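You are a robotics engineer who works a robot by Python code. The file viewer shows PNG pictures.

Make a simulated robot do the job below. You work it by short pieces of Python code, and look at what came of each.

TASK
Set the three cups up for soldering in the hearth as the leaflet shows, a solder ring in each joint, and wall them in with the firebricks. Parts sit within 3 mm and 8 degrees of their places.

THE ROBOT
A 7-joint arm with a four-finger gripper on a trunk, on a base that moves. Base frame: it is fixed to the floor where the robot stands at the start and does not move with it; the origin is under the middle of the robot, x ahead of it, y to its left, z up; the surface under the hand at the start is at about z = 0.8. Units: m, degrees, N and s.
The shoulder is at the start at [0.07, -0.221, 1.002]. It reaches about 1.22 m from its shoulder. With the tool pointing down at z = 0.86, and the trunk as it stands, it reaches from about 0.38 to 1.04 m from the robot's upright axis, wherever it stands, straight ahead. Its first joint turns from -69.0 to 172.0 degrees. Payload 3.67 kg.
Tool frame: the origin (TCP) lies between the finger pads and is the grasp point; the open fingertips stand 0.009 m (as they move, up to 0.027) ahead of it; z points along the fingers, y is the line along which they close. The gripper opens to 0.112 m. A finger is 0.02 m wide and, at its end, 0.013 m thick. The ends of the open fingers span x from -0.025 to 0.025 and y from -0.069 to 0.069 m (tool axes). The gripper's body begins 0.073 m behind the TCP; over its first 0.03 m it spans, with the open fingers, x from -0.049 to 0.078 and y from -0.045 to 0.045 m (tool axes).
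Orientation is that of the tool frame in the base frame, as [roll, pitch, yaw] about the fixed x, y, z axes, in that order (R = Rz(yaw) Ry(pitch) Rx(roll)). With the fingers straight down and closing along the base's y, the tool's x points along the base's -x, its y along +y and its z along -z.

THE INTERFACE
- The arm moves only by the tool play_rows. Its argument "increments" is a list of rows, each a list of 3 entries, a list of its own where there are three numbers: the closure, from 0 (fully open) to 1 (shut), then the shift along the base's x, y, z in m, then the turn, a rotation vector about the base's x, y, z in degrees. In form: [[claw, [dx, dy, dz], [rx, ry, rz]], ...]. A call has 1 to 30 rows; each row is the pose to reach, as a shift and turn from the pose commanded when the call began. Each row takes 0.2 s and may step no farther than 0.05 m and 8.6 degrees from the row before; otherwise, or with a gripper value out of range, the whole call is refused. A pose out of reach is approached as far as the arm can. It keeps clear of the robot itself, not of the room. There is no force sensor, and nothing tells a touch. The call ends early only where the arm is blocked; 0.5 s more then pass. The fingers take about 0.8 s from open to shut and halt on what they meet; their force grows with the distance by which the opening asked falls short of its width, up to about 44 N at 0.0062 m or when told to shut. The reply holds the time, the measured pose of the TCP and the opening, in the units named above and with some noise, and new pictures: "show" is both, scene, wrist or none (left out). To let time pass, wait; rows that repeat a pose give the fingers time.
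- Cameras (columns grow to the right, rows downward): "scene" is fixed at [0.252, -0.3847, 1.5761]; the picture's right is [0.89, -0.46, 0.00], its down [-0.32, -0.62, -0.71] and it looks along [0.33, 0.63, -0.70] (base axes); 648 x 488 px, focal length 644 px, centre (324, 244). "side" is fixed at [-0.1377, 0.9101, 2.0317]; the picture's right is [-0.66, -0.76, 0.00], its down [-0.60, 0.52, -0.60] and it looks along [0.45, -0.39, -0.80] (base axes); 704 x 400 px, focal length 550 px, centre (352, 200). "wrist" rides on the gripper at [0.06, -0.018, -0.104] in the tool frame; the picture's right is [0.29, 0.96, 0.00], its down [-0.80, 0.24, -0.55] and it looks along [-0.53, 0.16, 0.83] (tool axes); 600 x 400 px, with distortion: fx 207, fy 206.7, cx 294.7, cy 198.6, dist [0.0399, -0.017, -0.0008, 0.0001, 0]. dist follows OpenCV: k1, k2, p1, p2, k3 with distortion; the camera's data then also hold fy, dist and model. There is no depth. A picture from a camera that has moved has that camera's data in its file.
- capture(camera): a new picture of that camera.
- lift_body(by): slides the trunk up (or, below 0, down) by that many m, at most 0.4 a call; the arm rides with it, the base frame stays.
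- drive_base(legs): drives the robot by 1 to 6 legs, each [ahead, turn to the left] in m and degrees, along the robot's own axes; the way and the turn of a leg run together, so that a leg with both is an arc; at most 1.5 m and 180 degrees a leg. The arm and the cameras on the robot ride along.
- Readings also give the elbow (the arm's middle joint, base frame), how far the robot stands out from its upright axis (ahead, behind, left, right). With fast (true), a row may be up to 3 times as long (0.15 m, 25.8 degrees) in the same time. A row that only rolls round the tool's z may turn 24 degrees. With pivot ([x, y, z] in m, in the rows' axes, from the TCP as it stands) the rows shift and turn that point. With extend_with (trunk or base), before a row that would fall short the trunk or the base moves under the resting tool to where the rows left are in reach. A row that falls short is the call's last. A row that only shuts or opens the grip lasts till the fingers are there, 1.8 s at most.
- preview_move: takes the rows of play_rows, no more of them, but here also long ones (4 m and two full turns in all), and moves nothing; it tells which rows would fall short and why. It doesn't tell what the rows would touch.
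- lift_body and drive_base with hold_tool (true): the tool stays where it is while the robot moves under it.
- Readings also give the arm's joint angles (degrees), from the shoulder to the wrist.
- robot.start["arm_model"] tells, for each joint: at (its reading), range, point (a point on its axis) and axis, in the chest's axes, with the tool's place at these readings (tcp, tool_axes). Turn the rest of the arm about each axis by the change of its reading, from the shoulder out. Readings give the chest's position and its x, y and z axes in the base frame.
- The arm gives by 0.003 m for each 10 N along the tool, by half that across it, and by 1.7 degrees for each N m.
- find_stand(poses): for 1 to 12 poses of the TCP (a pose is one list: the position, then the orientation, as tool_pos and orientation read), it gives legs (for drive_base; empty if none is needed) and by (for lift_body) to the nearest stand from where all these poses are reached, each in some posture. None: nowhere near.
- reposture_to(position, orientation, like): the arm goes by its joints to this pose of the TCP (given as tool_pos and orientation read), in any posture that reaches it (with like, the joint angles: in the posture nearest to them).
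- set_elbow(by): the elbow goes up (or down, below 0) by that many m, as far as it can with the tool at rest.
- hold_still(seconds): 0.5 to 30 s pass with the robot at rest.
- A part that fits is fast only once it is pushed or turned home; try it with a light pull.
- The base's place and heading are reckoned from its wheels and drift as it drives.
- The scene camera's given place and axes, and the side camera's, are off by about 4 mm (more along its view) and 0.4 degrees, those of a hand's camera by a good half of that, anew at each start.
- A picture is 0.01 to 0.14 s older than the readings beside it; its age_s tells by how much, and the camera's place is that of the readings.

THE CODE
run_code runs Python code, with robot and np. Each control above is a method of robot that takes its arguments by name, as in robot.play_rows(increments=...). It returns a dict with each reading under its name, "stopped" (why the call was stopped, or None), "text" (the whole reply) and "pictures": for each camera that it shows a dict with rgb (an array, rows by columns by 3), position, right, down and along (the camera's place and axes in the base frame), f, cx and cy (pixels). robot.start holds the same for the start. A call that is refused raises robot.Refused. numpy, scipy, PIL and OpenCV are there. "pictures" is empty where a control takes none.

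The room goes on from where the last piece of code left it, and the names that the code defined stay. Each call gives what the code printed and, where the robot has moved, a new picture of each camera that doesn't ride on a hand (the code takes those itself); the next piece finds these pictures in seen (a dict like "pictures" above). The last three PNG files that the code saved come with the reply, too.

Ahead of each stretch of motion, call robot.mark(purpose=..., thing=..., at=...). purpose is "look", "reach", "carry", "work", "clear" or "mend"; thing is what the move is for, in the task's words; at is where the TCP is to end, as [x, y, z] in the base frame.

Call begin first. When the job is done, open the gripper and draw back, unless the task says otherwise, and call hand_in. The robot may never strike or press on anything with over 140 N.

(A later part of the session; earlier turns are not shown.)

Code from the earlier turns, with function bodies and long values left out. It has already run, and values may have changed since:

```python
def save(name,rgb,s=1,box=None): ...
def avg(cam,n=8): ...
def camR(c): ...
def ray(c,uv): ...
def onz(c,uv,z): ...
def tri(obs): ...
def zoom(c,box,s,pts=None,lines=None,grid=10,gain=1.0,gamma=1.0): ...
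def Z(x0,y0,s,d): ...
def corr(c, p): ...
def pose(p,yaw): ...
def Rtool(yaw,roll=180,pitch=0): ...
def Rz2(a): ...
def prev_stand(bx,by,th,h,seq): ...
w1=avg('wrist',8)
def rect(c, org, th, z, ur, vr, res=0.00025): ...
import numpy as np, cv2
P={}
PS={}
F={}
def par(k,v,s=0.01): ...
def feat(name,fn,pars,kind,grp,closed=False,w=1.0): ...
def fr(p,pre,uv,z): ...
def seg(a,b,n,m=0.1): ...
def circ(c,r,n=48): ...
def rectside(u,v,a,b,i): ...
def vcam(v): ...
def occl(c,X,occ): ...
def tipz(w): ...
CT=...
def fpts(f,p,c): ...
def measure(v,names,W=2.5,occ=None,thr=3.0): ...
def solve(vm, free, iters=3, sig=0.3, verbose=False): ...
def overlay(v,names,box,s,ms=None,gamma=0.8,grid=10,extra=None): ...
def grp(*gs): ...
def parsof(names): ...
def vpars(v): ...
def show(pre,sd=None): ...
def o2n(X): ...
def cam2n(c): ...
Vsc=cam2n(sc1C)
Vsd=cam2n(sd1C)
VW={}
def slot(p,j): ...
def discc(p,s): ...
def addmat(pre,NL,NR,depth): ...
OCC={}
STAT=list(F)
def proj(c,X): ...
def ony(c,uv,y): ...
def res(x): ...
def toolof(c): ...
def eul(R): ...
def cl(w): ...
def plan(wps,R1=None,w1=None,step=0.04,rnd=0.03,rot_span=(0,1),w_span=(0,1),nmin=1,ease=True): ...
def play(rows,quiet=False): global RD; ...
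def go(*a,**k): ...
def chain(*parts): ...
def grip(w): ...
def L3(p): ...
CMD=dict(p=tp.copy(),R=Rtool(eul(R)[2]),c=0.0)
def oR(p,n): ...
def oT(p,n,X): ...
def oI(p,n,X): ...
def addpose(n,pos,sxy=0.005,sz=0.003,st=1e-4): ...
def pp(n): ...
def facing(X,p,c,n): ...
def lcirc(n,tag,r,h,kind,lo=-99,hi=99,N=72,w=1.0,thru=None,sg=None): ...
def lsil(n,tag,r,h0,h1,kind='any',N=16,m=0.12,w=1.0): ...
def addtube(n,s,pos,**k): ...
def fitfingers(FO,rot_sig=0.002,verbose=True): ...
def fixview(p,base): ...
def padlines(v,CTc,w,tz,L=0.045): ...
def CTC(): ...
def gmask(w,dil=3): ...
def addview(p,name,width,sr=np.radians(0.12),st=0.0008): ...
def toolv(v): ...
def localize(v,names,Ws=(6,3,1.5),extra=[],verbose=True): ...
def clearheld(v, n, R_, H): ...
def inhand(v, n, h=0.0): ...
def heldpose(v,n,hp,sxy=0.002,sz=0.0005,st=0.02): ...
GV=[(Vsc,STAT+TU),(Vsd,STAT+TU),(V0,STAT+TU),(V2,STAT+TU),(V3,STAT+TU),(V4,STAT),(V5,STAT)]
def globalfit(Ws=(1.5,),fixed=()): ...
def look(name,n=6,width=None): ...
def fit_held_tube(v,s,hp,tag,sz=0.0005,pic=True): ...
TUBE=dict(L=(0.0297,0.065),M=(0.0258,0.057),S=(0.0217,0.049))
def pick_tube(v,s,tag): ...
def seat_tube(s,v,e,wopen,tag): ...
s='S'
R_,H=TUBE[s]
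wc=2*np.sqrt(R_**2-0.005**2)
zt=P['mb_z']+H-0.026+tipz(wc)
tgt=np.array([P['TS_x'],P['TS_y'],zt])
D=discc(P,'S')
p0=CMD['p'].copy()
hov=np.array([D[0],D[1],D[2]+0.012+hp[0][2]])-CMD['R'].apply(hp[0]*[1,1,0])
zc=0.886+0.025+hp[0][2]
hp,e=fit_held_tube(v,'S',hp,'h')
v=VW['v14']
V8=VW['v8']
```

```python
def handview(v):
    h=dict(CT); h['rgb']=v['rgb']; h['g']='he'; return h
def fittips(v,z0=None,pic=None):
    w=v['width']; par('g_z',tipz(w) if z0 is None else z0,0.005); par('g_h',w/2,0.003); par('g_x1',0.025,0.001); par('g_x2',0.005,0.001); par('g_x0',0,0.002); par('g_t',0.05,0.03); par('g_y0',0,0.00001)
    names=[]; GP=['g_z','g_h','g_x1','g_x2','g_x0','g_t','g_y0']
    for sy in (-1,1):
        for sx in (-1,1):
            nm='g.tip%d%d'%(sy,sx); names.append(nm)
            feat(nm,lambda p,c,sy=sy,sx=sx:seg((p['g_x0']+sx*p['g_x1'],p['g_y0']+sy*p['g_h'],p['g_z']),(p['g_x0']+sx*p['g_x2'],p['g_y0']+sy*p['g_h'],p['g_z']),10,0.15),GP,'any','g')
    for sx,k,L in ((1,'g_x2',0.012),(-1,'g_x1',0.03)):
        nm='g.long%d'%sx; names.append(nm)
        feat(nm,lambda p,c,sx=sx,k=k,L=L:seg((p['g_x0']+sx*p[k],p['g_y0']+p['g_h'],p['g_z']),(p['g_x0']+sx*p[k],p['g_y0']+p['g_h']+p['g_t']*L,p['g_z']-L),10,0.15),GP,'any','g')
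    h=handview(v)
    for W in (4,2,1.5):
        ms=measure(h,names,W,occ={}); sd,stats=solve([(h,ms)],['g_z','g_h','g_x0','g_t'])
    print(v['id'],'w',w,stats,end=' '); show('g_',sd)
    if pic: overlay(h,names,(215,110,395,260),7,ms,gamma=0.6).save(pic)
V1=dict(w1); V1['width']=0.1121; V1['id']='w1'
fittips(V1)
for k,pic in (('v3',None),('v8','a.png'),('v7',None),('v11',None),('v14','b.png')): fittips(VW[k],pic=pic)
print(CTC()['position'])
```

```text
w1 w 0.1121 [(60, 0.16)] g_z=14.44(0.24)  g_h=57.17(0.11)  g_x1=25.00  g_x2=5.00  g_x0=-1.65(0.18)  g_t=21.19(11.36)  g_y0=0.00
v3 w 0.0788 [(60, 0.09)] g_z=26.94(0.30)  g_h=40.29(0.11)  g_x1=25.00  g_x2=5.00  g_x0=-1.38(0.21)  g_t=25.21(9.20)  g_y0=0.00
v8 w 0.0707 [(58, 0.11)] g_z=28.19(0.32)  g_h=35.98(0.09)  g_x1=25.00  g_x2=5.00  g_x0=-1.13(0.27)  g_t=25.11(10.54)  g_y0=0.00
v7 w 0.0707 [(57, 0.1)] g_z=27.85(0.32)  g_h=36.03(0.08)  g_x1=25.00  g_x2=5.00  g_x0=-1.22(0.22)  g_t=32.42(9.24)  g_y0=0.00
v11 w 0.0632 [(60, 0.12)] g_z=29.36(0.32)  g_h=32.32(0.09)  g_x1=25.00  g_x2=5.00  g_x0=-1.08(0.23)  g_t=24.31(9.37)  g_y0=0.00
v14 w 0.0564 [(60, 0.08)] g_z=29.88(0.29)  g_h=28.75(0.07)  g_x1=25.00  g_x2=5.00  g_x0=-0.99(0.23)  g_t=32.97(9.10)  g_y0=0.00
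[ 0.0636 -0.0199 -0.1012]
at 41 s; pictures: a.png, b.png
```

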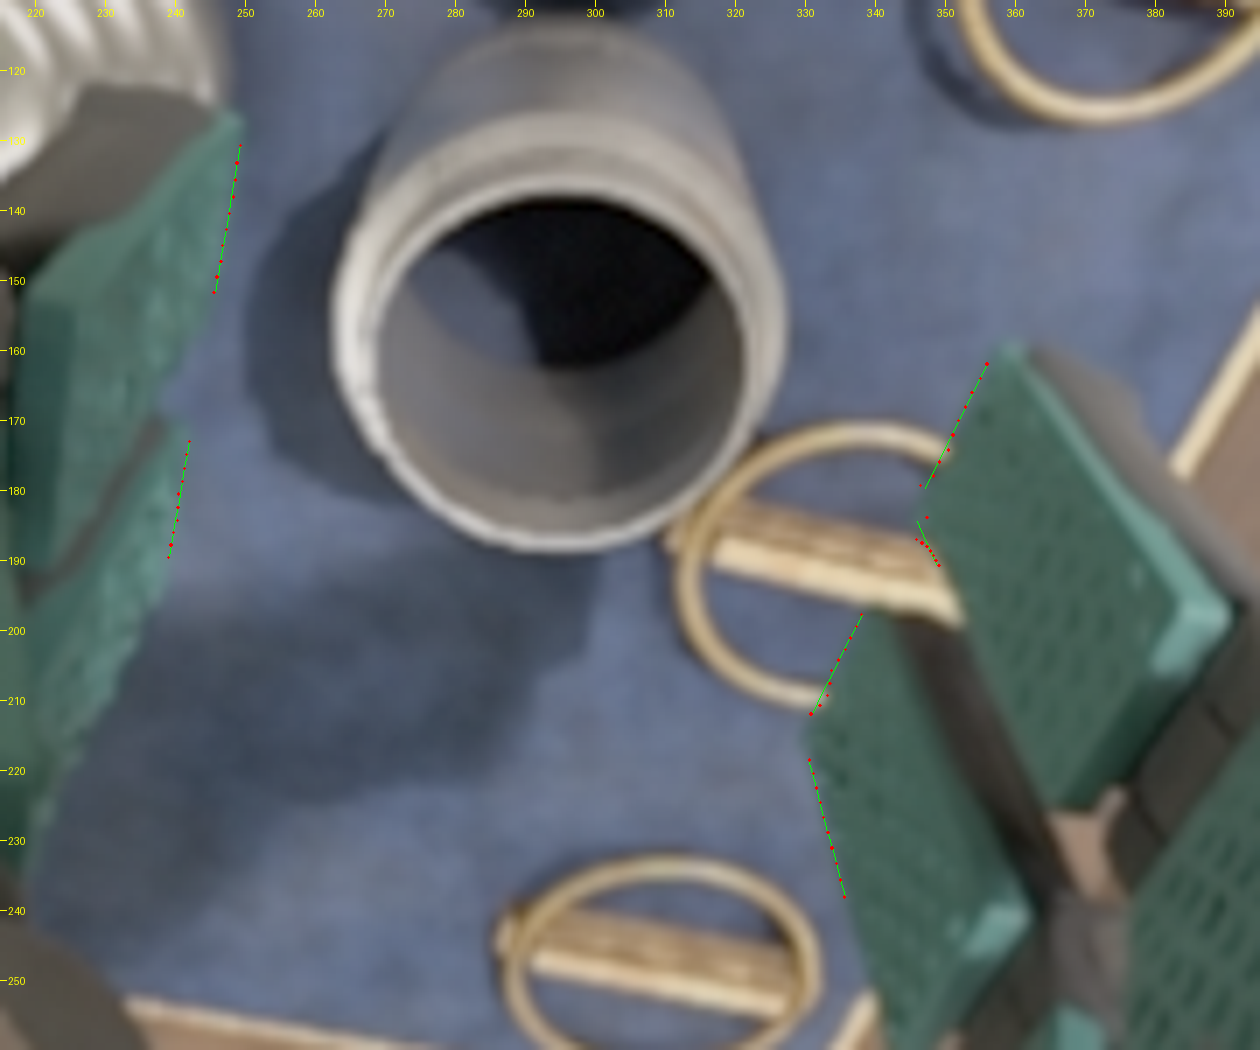

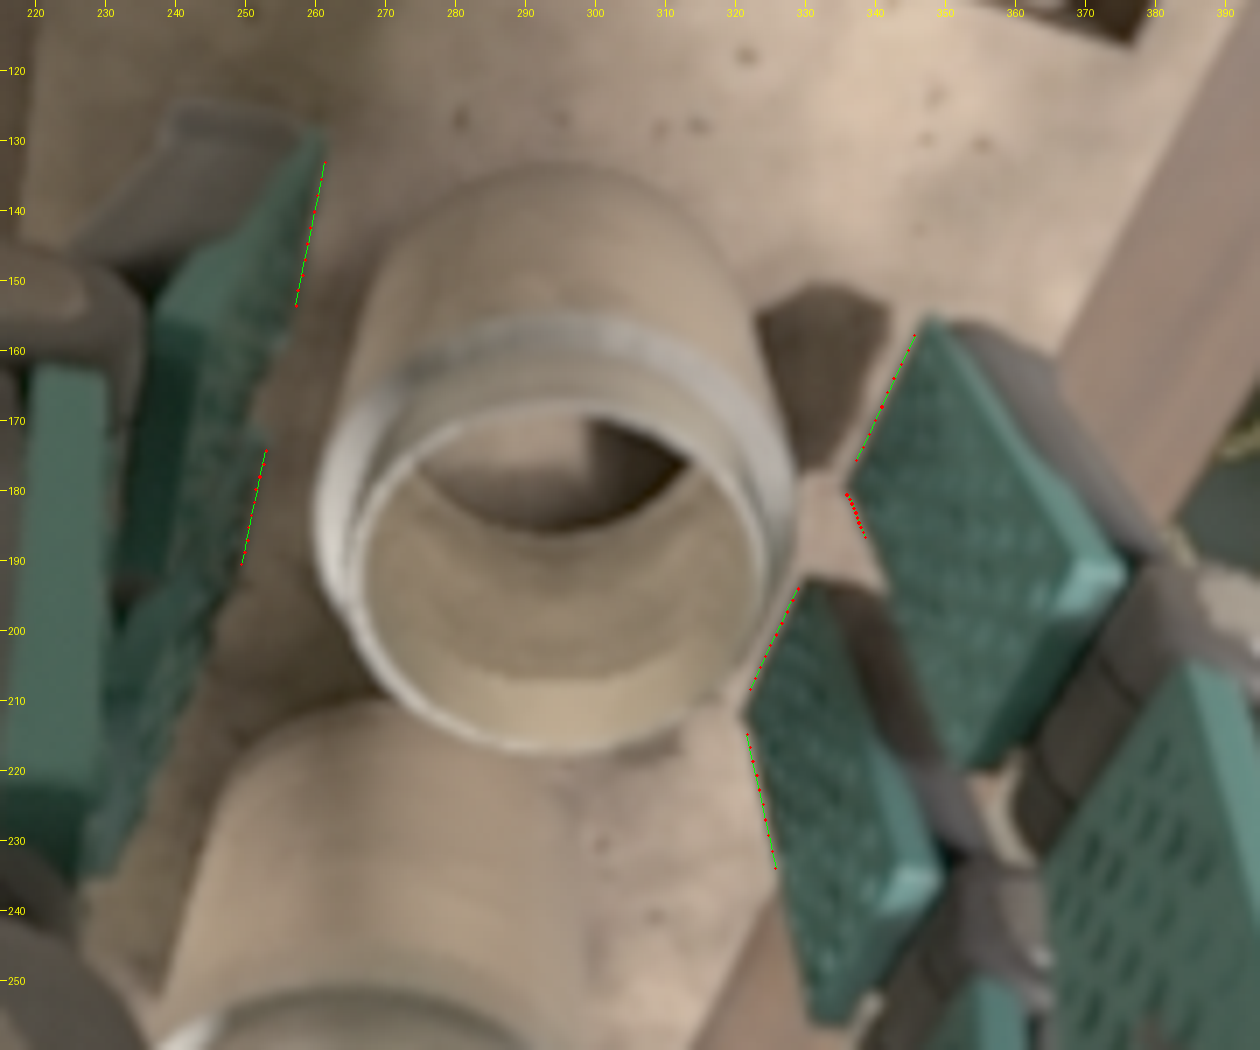

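```python
def fittips(v,w,pic=None,use=None):
    par('g_z',tipz(w)+0.002,0.005); par('g_h',w/2,0.00001); par('g_x1',0.025,0.001); par('g_x2',0.005,0.001); par('g_x0',0,0.002); par('g_t',0.03,0.01); par('g_y0',-0.0004,0.002)
    names=use or [k for k in F if k.startswith('g.')]; h=handview(v)
    for W in (3,2,1.5):
        ms=measure(h,names,W,occ={}); sd,stats=solve([(h,ms)],['g_z','g_y0','g_x0','g_t'])
    print(v['id'],'w',w,v['width'],stats,' z %.2f y0 %.2f x0 %.2f toe %.3f'%(P['g_z']*1e3,P['g_y0']*1e3,P['g_x0']*1e3,P['g_t']))
    if pic: overlay(h,names,(215,110,395,260),7,ms,gamma=0.6).save(pic)
fittips(V1,0.112)
for k,w in (('v3',0.078),('v8',0.071),('v7',0.071),('v11',0.063),('v14',0.056)): fittips(VW[k],w)
for k,w in (('v5',0.0586),('v10',0.050),('v13',0.042)): fittips(VW[k],w,use=['g.tip-11','g.tip11'])
# refine ring wire radius with inner / outer edges in close views
par('wire',0.0015,0.001)
def ringedge(k,sgn,N=48):
    def fn(p,c):
        X=oT(p,k,circ([0,0,0],p[k[:2]+'_r'],N)); T=np.roll(X,-1,0)-np.roll(X,1,0); n=np.cross(T,c-X); n/=np.linalg.norm(n,axis=1,keepdims=True)
        return X+sgn*n*p['wire' if k[0]=='R' else 'wire2']
    nm=k+('.o' if sgn>0 else '.i'); feat(nm,fn,pp(k)+[k[:2]+'_r','wire' if k[0]=='R' else 'wire2'],'any',k,True)
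    if k in F and 'vis' in F[k]: F[nm]['vis']=F[k]['vis']
    return nm
RE=[]
for k in ('RL','RM','RS'):
    par(k+'_ax',0,1e-4); par(k+'_ay',0,1e-4); RE+=[ringedge(k,1),ringedge(k,-1)]
vs=[VW[k] for k in ('v3','v4','v8','v9','v12')]
for W in (1.5,1):
    vm=[(v,measure(v,RE,W)) for v in vs]; sd,st_=solve(vm,['wire'])
print(st_); show('wire',sd); show('R')
overlay(VW['v4'],RE,(480,0,600,115),10,vm[1][1]).save('a.png')
```

```text
w1 w 0.112 0.1121 [(60, 0.16)]  z 12.08 y0 -0.41 x0 -0.14 toe 0.035
v3 w 0.078 0.0788 [(60, 0.18)]  z 22.91 y0 -0.61 x0 1.06 toe 0.036
v8 w 0.071 0.0707 [(58, 0.12)]  z 26.46 y0 -0.26 x0 -0.14 toe 0.030
v7 w 0.071 0.0707 [(57, 0.14)]  z 25.98 y0 -0.30 x0 -0.19 toe 0.037
v11 w 0.063 0.0632 [(60, 0.19)]  z 26.06 y0 -0.50 x0 0.62 toe 0.035
v14 w 0.056 0.0564 [(60, 0.12)]  z 26.51 y0 -0.51 x0 1.04 toe 0.037
v5 w 0.0586 0.0586 [(17, 0.26)]  z 29.31 y0 -0.11 x0 0.00 toe 0.030
v10 w 0.05 0.05 [(18, 0.18)]  z 29.93 y0 -0.16 x0 -0.00 toe 0.030
v13 w 0.042 0.042 [(20, 0.14)]  z 29.83 y0 -0.27 x0 -0.00 toe 0.030
[(107, 0.23), (113, 0.22), (161, 0.3), (77, 0.16), (13, 0.32)]
wire=1.15(0.01)
RL_x=438.34  RL_y=787.94  RL_z=818.65  RL_r=28.48  RM_x=456.33  RM_y=694.79  RM_z=818.53  RM_r=24.51  RS_x=474.28  RS_y=601.61  RS_z=818.37  RS_r=20.55  RL_ax=0.00  RL_ay=0.00  RM_ax=0.00  RM_ay=0.00  RS_ax=0.00  RS_ay=0.00
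at 41 s; pictures: a.png
```

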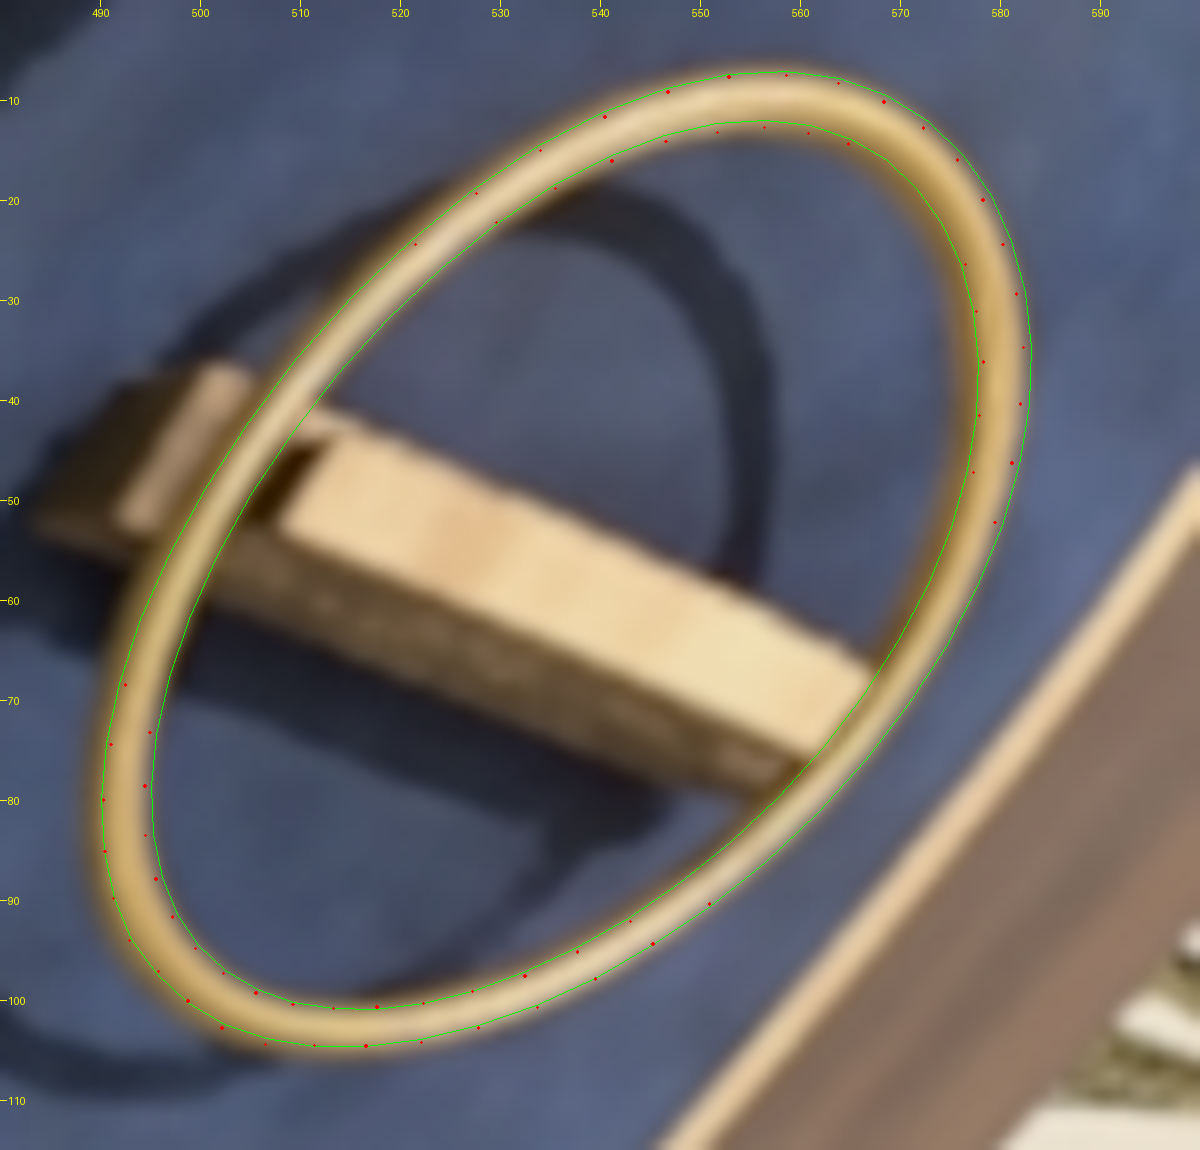

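```python
TIPW=[0,0.02,0.03,0.042,0.05,0.056,0.063,0.071,0.0784,0.095,0.112]; TIPZ=[0.029,0.030,0.030,0.0293,0.0284,0.0276,0.0267,0.0255,0.0242,0.019,0.012]
P['wire']=0.0015; PS['wire']=(0.0015,0.0001)
HY=-0.0004   # middle between the pads, in my hand frame
YB=np.degrees(P['mb_th'])+180
def ringgrip(k):
    ro=P[k+'_r']+0.0015; wc=2*np.sqrt(ro**2-0.005**2); return wc,P[k+'_z']-0.0005-0.004+tipz(wc)
wc,zt=ringgrip('RL'); Rg=Rtool(YB); tgt=np.array([P['RL_x'],P['RL_y'],zt-0.0005])-Rg.apply([0,HY,0]); print(wc,tgt)
p0=CMD['p'].copy()
robot.mark(purpose='reach',thing='large solder ring for the body joint',at=L3(tgt))
go([[p0[0],p0[1],0.95],[tgt[0],tgt[1],0.93],tgt],Rg,wc+0.014,rnd=0.035,rot_span=(0.13,0.85),w_span=(0.15,0.6))
v=look('v15'); ms=localize(v,STAT,(4,2,1.5)); save('b.png',v['rgb'],2)
t,R=toolv(v); print('ring in hand',(R.T@([P['RL_x'],P['RL_y'],P['RL_z']]-t))*1000)
overlay(v,STAT,(190,70,410,280),6,ms,gamma=0.7).save('a.png')
```

```text
0.05912899239046342 [0.4383 0.7883 0.8408]
t 46.0 n 24 pos [0.4384, 0.7887, 0.8399] err mm [ 0.1  0.4 -0.9] ori [179.9, -0.2, -168.9] w 0.0731 q [138.4, -15.8, 48.8, 95.8, -28.8, -48.6, 74.1] chest z 1.0019
v15 [(145, 0.12)] tool-cmd [-0.92  1.14 -0.47] rpy [ -0.11  -0.14 191.05] sd [0.79 0.5  0.41 0.11 0.12 0.07]
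ring in hand [-0.7353 -1.734  21.7218]
at 46 s; pictures: scene, side, b.png, a.png
```

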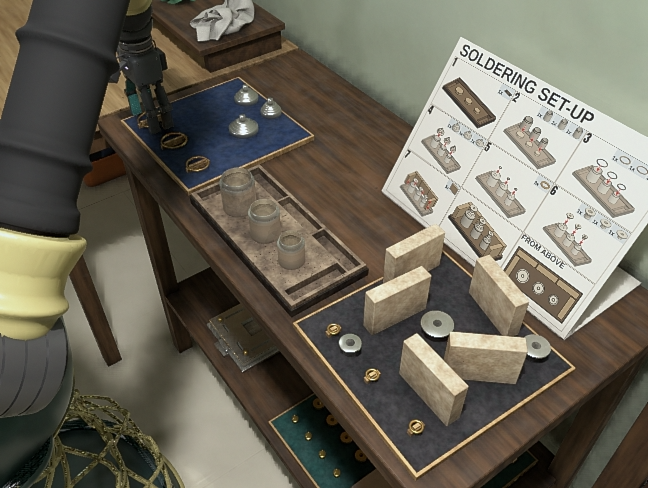

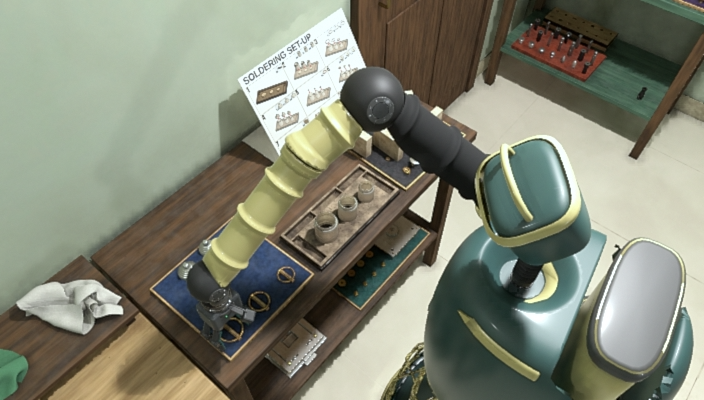

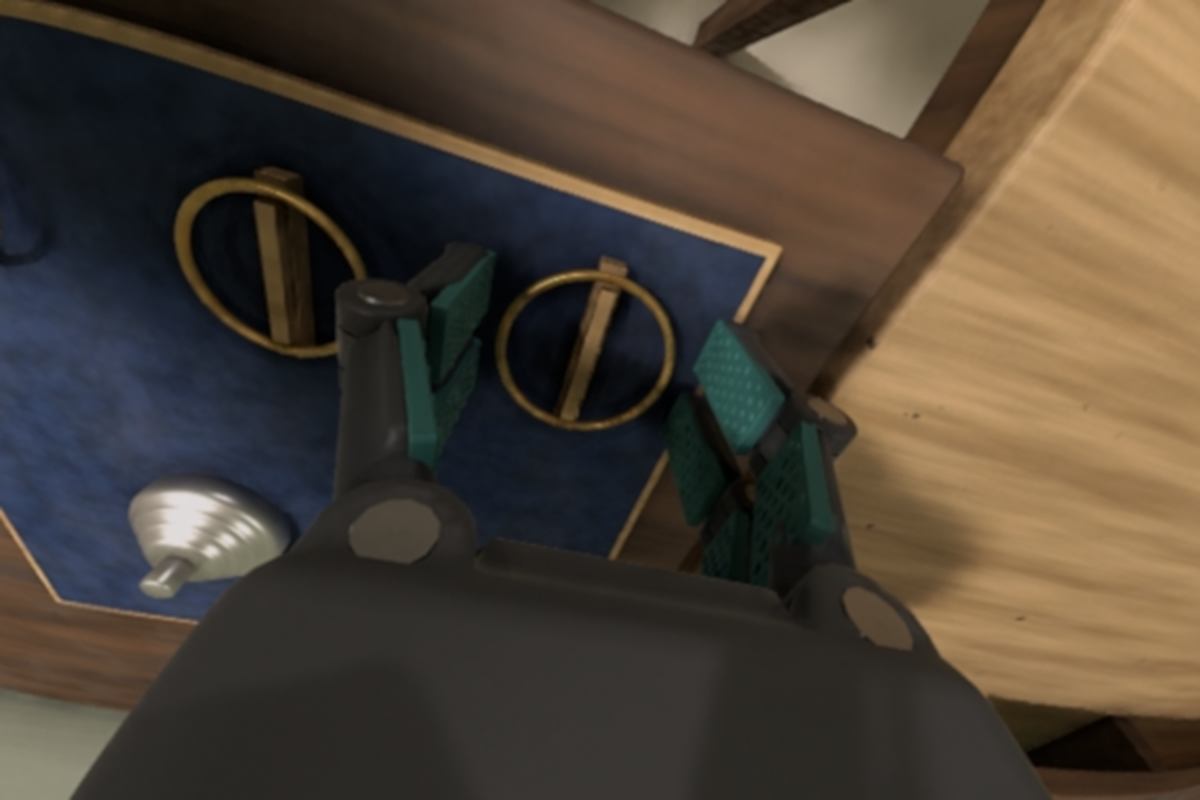

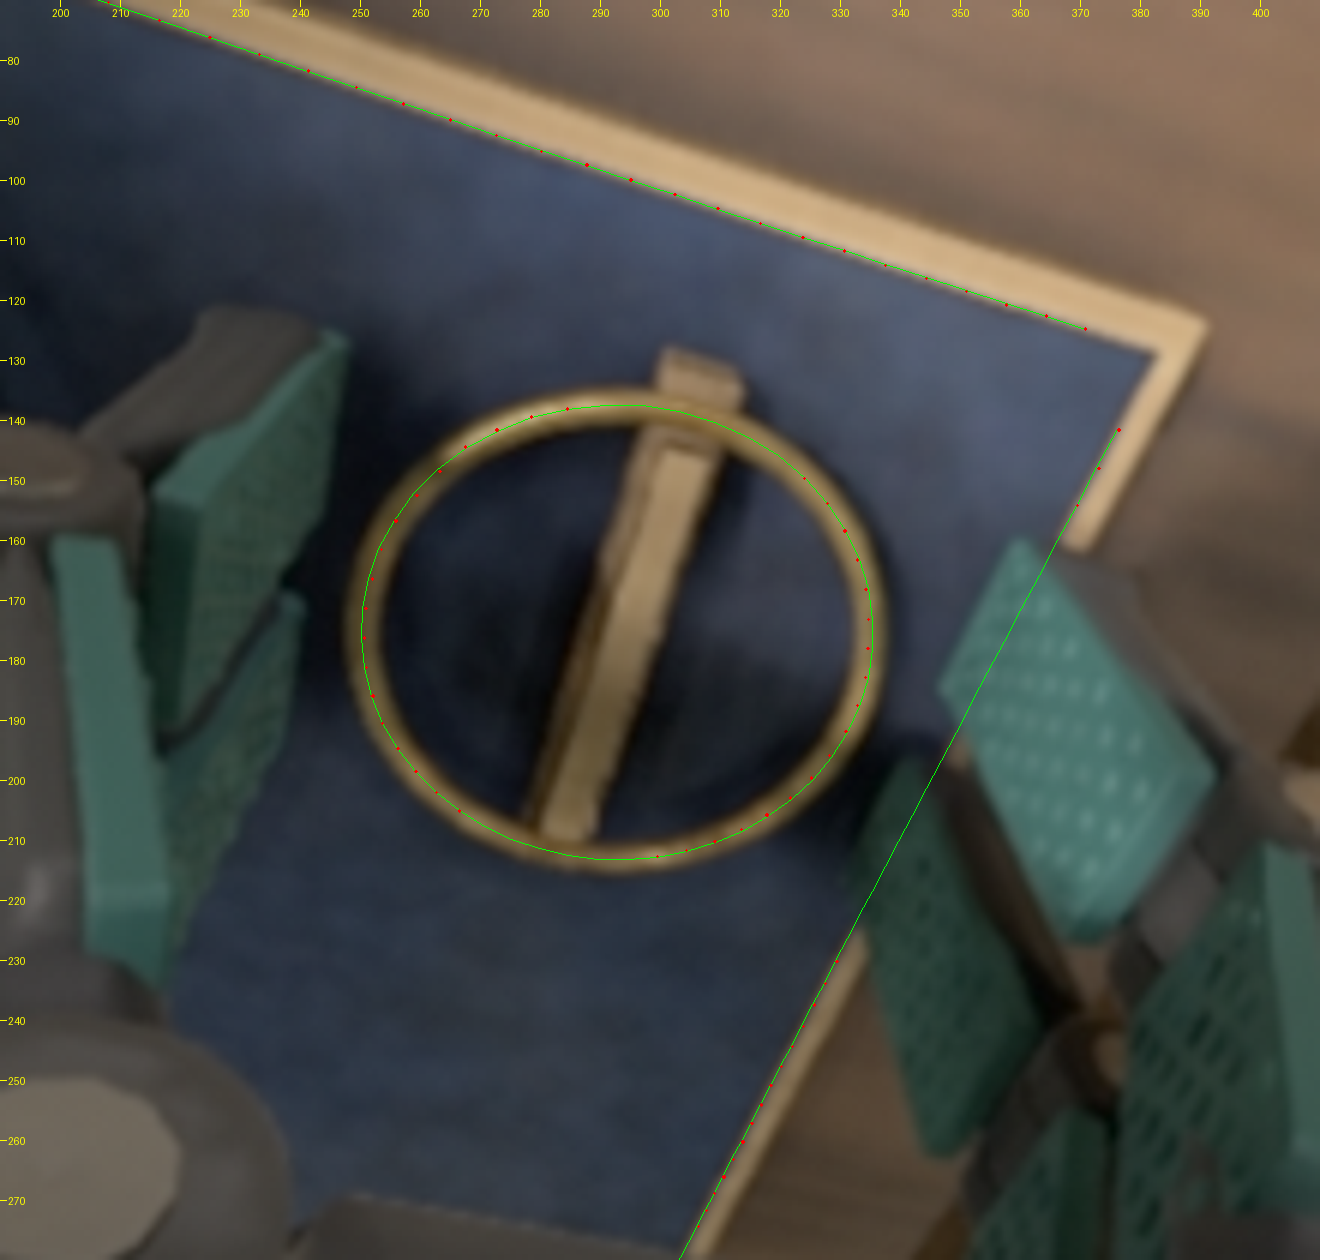

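```python
S15=fixview(avg('scene',10),Vsc); D15=fixview(avg('side',8),Vsd); S15['wt']=0.5; D15['wt']=0.3
V15=VW['v15']; GV.append((V15,STAT))
T1=grp('TL1','TM1','TS1'); T1far=[k for k in T1 if not k.endswith(('.in','.ib','.neck'))]
def padlines(v,w,tz,L=0.045):
    t,R=toolv(v); out=[]
    for sy in (-1,1):
        for x0,x1 in ((.005,.025),(-.025,-.005)):
            out.append(np.array([(x0,HY+sy*(w/2+0.0015),tz-L),(x0,HY+sy*w/2,tz),(x1,HY+sy*w/2,tz),(x1,HY+sy*(w/2+0.0015),tz-L)])@R.T+t)
    return out
overlay(S15,['RL','RM'],(110,70,200,160),12,gamma=0.55,extra=padlines(V15,0.0731,tipz(0.0731))).save('a.png')
overlay(S15,T1,(210,160,320,280),10,gamma=0.8).save('b.png')
zoom(S15,(210,160,320,280),10).save('c.png')
```

```text
at 46 s; pictures: a.png, b.png, c.png
```

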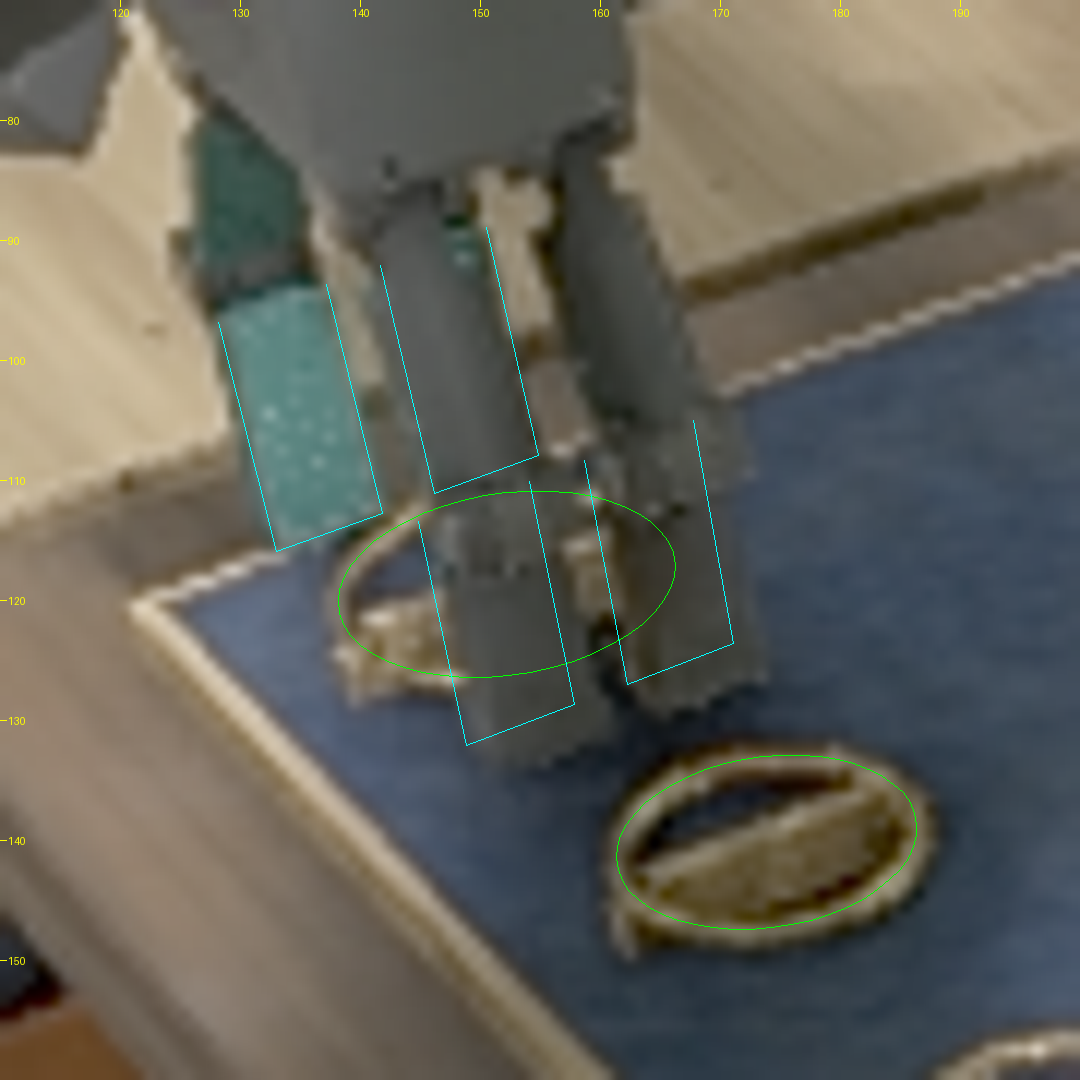

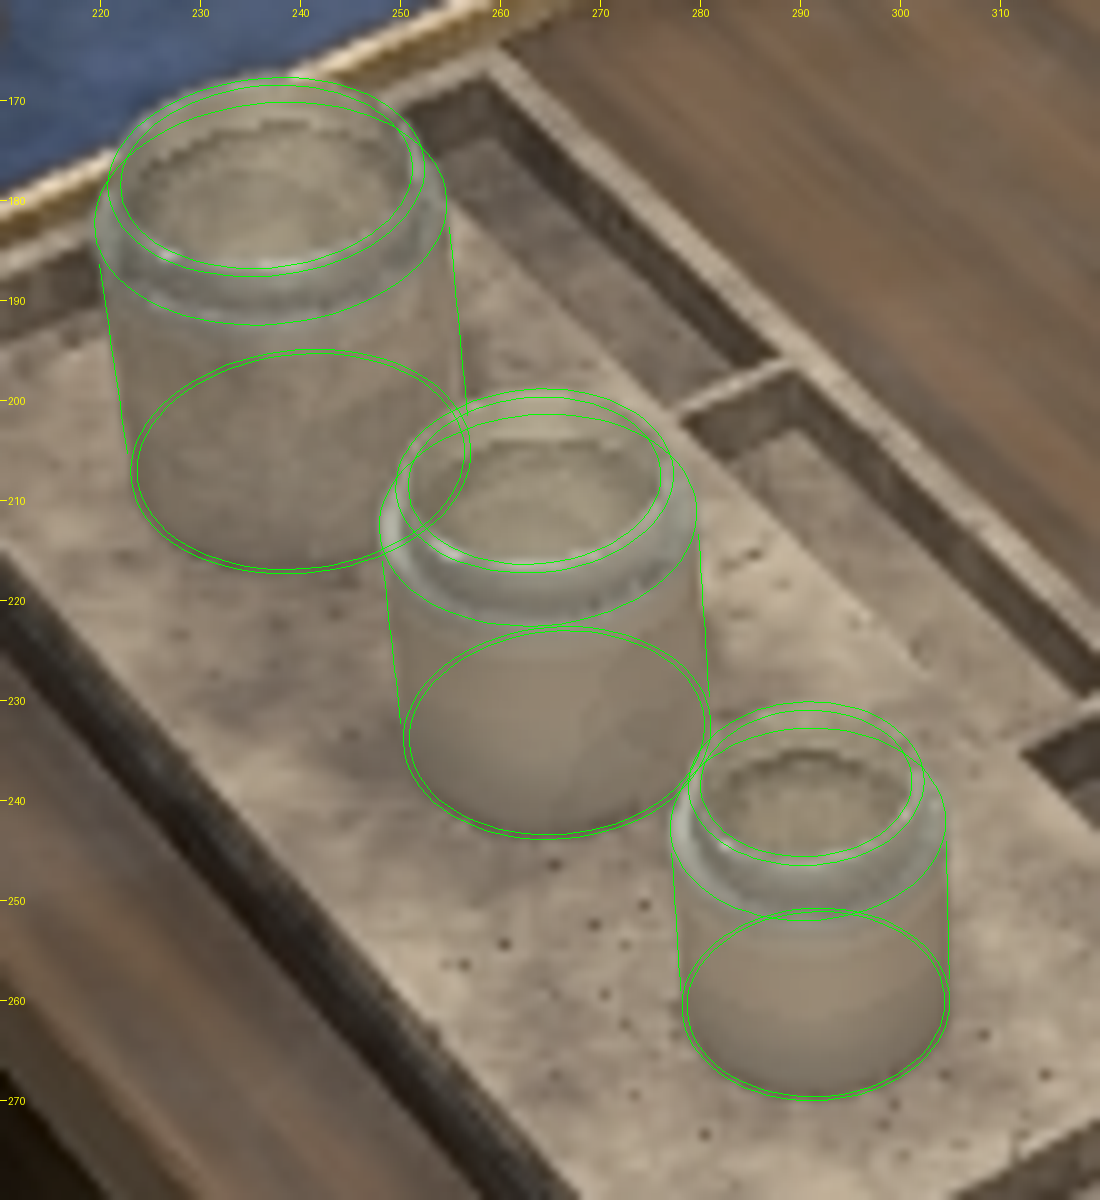

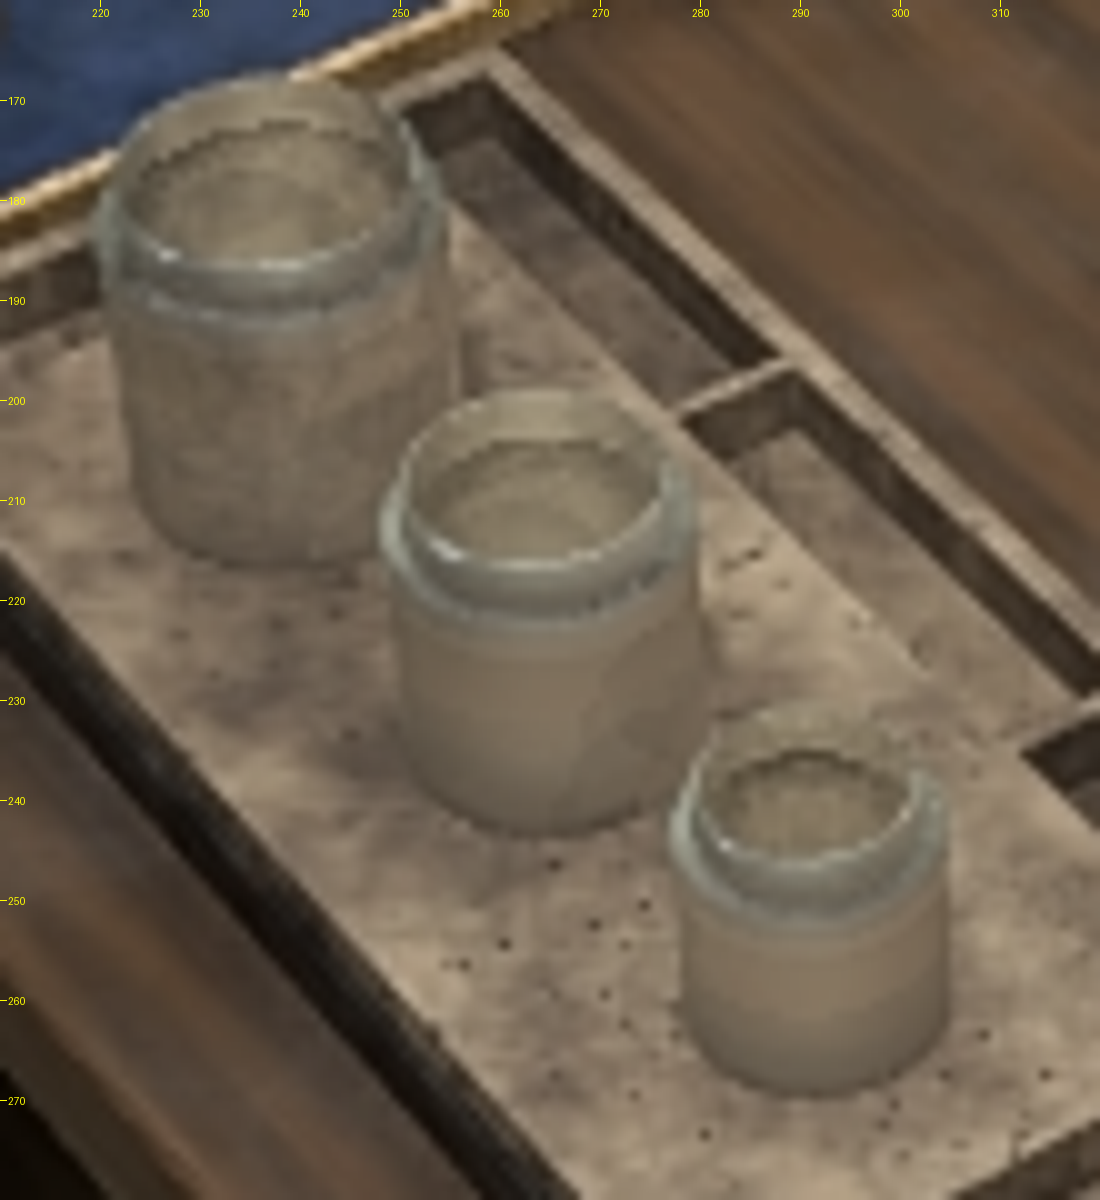

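```python
def addring(n,k,X,**kw):
    addpose(n,X,**kw); N=72 if k[0]=='R' else 36; wr='wire' if k[0]=='R' else 'wire2'
    for sgn in (1,-1):
        def fn(p,c,sgn=sgn):
            X=oT(p,n,circ([0,0,0],p[k+'_rr'],N)); T=np.roll(X,-1,0)-np.roll(X,1,0); q=np.cross(T,c-X); q/=np.linalg.norm(q,axis=1,keepdims=True)
            return X+sgn*q*p[wr]
        feat(n+('.o' if sgn>0 else '.i'),fn,pp(n)+[k+'_rr',wr],'any',n,True)
    return grp(n)
for k,r_ in dict(RL=.0285,RM=.0245,RS=.0205).items(): par(k+'_rr',r_,0.0005)
def stat_off(*ks):
    global STAT
    STAT=[n for n in STAT if F[n]['grp'] not in ks]
def close_ring(k,v,squeeze=0.003):
    wc,zt=ringgrip(k); t,R=toolv(v); want=np.array([P[k+'_x'],P[k+'_y'],zt])-R@[0,HY,0]; d=want-t; print('correction',d*1000)
    b=CMD['p']+d
    rows=[(CMD['c'],b,CMD['R'])] if np.linalg.norm(d)>0.0007 else []
    if not rows: b=CMD['p']
    play(rows+[(cl(wc-squeeze),b,CMD['R'])]); stat_off(k); return wc
def fit_ring(v,k,tag,hp,sz=0.0005,st=0.03,sxy=0.002,nobar=False,free=[]):
    n=k+tag; t,R=toolv(v); addring(n,k,t+R@hp[0]); heldpose(v,n,hp,sxy=sxy,sz=sz,st=st)
    vh=dict(v); vh['occ']={}; vh['mask']=gmask(v['width'],0)
    c,_=vcam(v); m=np.zeros((400,600),'uint8')
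    # far fingers lie behind the ring
    X=oT(P,n,circ([0,0,0],P[k+'_rr']+0.003)); xh=(X-t)@R; cv2.fillConvexPoly(m,cv2.convexHull(np.int32(proj(c,X[xh[:,0]<0.002]))),1); vh['mask']=vh['mask']&(m==0)
    if nobar:
        for f in grp(n): F[f]['vis']=lambda X,p,c:np.abs(((X-t)@R)[:,1])>(0.008 if k[0]=='R' else 0.0055)
    for W in (2.5,1.5,1.2):
        m2=measure(vh,grp(n),W); sd,stats=solve([(vh,m2)],pp(n)+free)
    h=inhand(v,n); print(n,stats,'in hand',(h[0]*1000).round(2),h[1].round(3),'at',np.round([P[n+'_'+q]*1000 for q in 'xyz'],2),'sd',np.round([sd[q]*1000 for q in pp(n)],2))
    return h,m2
wc=close_ring('RL',V15)
v=look('v16'); localize(v,STAT,(4,2,1.5))
hp,m2=fit_ring(v,'RL','g',(np.array([0,HY,tipz(wc)-0.004]),np.array([0,0,-1.])),sz=0.002,nobar=True)
overlay(v,grp('RLg'),(225,115,375,245),9,m2,gamma=0.7).save('a.png')
```

```text
correction [ 0.9159 -1.1369  0.9715]
t 46.7 n 2 pos [0.4392, 0.7874, 0.8421] err mm [0.  0.2 0.3] ori [179.9, -0.2, -168.9] w 0.0585 q [138.2, -15.5, 49.0, 95.7, -29.3, -48.9, 74.4] chest z 1.002
v16 [(109, 0.09)] tool-cmd [-0.64  1.54 -0.01] rpy [ -0.16  -0.12 191.06] sd [1.   0.61 0.5  0.15 0.15 0.08]
RLg [(107, 0.19)] in hand [-0.65 -0.12 24.96] [ 0.021  0.008 -1.   ] at [439.14 788.82 816.85] sd [0.06 0.05 0.16 4.22 5.51]
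at 47 s; pictures: scene, side, a.png
```

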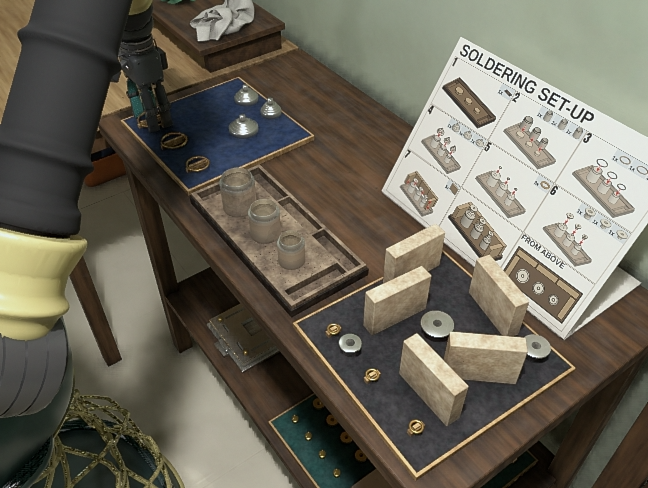

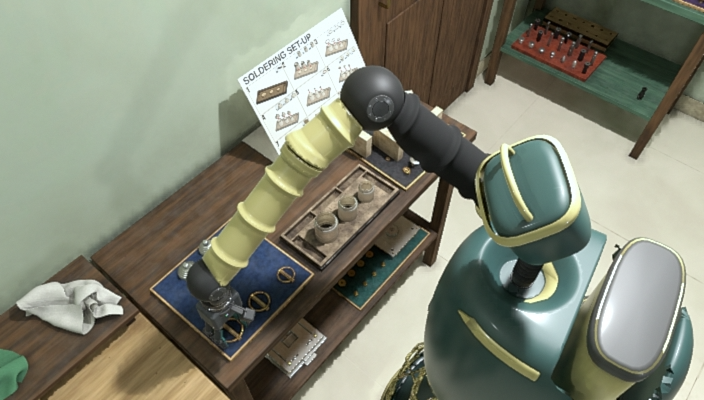

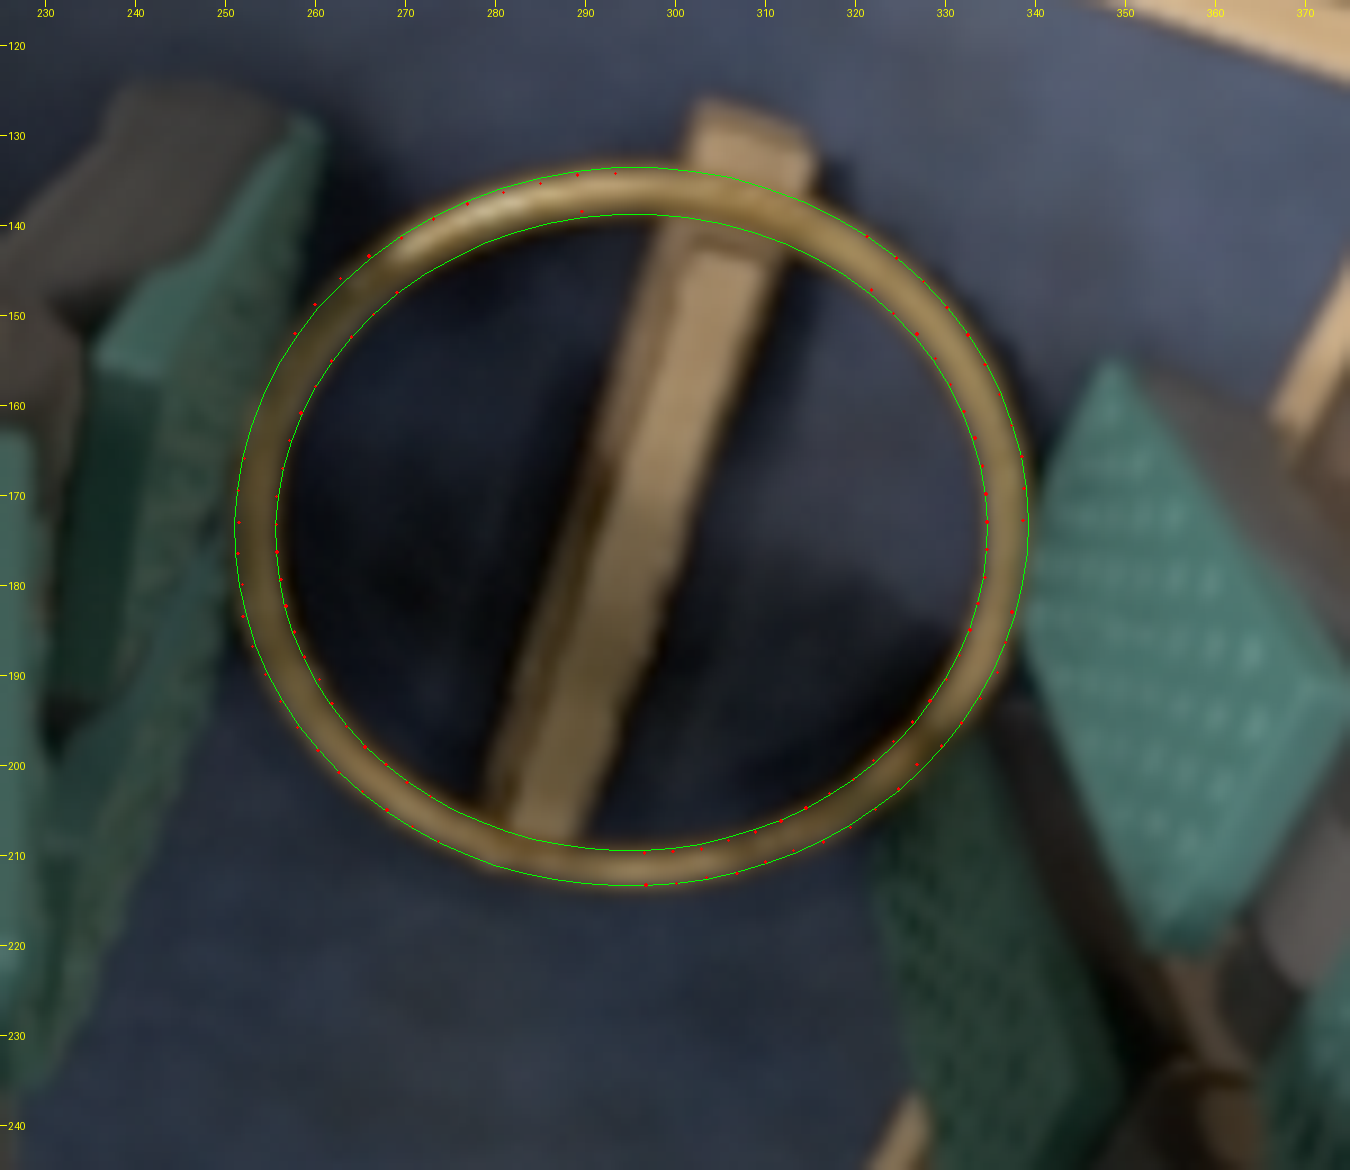

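```python
RS0=[]
for k in ('RL','RM','RS'):
    fs=addring(k+'0',k,[P[k+'_x'],P[k+'_y'],0.818]); RS0+=fs
    for f in fs: F[f]['vis']=F[k]['vis']
vs=[VW[k] for k in ('v3','v4','v8','v9','v12','v15')]
for W in (1.5,1.2):
    vm=[(v,measure(v,RS0,W)) for v in vs]; sd,st_=solve(vm,parsof(RS0))
print(st_)
for k in ('RL','RM','RS'): show(k+'0',sd); show(k+'_rr',sd)
v=VW['v16']; hp,m2=fit_ring(v,'RL','g',hp,sz=0.002,nobar=True)
```

```text
[(147, 0.1), (170, 0.2), (244, 0.25), (115, 0.19), (18, 0.33), (159, 0.38)]
RL0_x=438.43(0.03)  RL0_y=787.88(0.03)  RL0_z=818.59(0.04)  RL0_ax=0.01(0.10)  RL0_ay=0.01(0.10)
RL_rr=28.35(0.02)
RM0_x=456.31(0.03)  RM0_y=695.04(0.02)  RM0_z=818.22(0.04)  RM0_ax=0.01(0.10)  RM0_ay=-0.01(0.10)
RM_rr=24.43(0.02)
RS0_x=473.60(0.25)  RS0_y=601.71(0.03)  RS0_z=816.68(0.52)  RS0_ax=0.00(0.10)  RS0_ay=0.00(0.10)
RS_rr=20.67(0.07)
RLg [(110, 0.18)] in hand [-0.42 -0.13 24.72] [ 0.034  0.011 -0.999] at [438.92 788.76 817.09] sd [0.06 0.05 0.16 4.48 5.37]
at 47 s; pictures: none, as the robot has not moved
```

```python
for k,r_ in dict(RL=.0283,RM=.0243,RS=.0203).items(): par(k+'_rr',r_,0.0003)
def neck(s): return np.array([P['T'+s+'1_x'],P['T'+s+'1_y'],P['h_z']+TUBE[s][1]-0.0003])
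def carry_ring(s,hp,name):
    N=neck(s); p0=CMD['p'].copy(); hov=N+[0,0,0.0015+0.004+hp[0][2]]-CMD['R'].apply(hp[0]*[1,1,0]); zc=0.886+0.03+0.028
    robot.mark(purpose='carry',thing=name,at=L3(hov-[0,0,0.01]))
    play(chain((([p0+[0,0,0.006]],),dict(nmin=1)),(([[p0[0],p0[1],zc],[hov[0],hov[1],zc],hov],),dict(rnd=0.04))))
carry_ring('L',hp,'large solder ring for the body joint')
v=look('v17'); save('b.png',v['rgb'],2)
ms=localize(v,STAT,(4,2,1.5))
hp,m2=fit_ring(v,'RL','h',hp,sz=0.001)
overlay(v,grp('RLh','TL1'),(225,100,375,245),9,m2,gamma=0.7).save('a.png'); zoom(v,(225,100,375,245),9).save('c.png')
```

```text
t 50.5 n 17 pos [0.5015, 0.4479, 0.9162] err mm [-0.4 -0.6  1. ] ori [180.0, -0.2, -168.9] w 0.0585 q [154.0, 17.3, 35.9, 127.0, -39.6, -47.5, 64.9] chest z 1.001
v17 [(380, 0.11)] tool-cmd [-0.87  0.43  0.67] rpy [ -0.15  -0.15 191.04] sd [0.56 0.23 0.15 0.09 0.13 0.04]
RLh [(131, 0.27)] in hand [-0.17 -0.31 23.89] [ 0.022  0.004 -1.   ] at [501.16 448.68 891.93] sd [0.07 0.06 0.17 4.94 4.71]
at 51 s; pictures: scene, side, b.png, a.png, c.png
```

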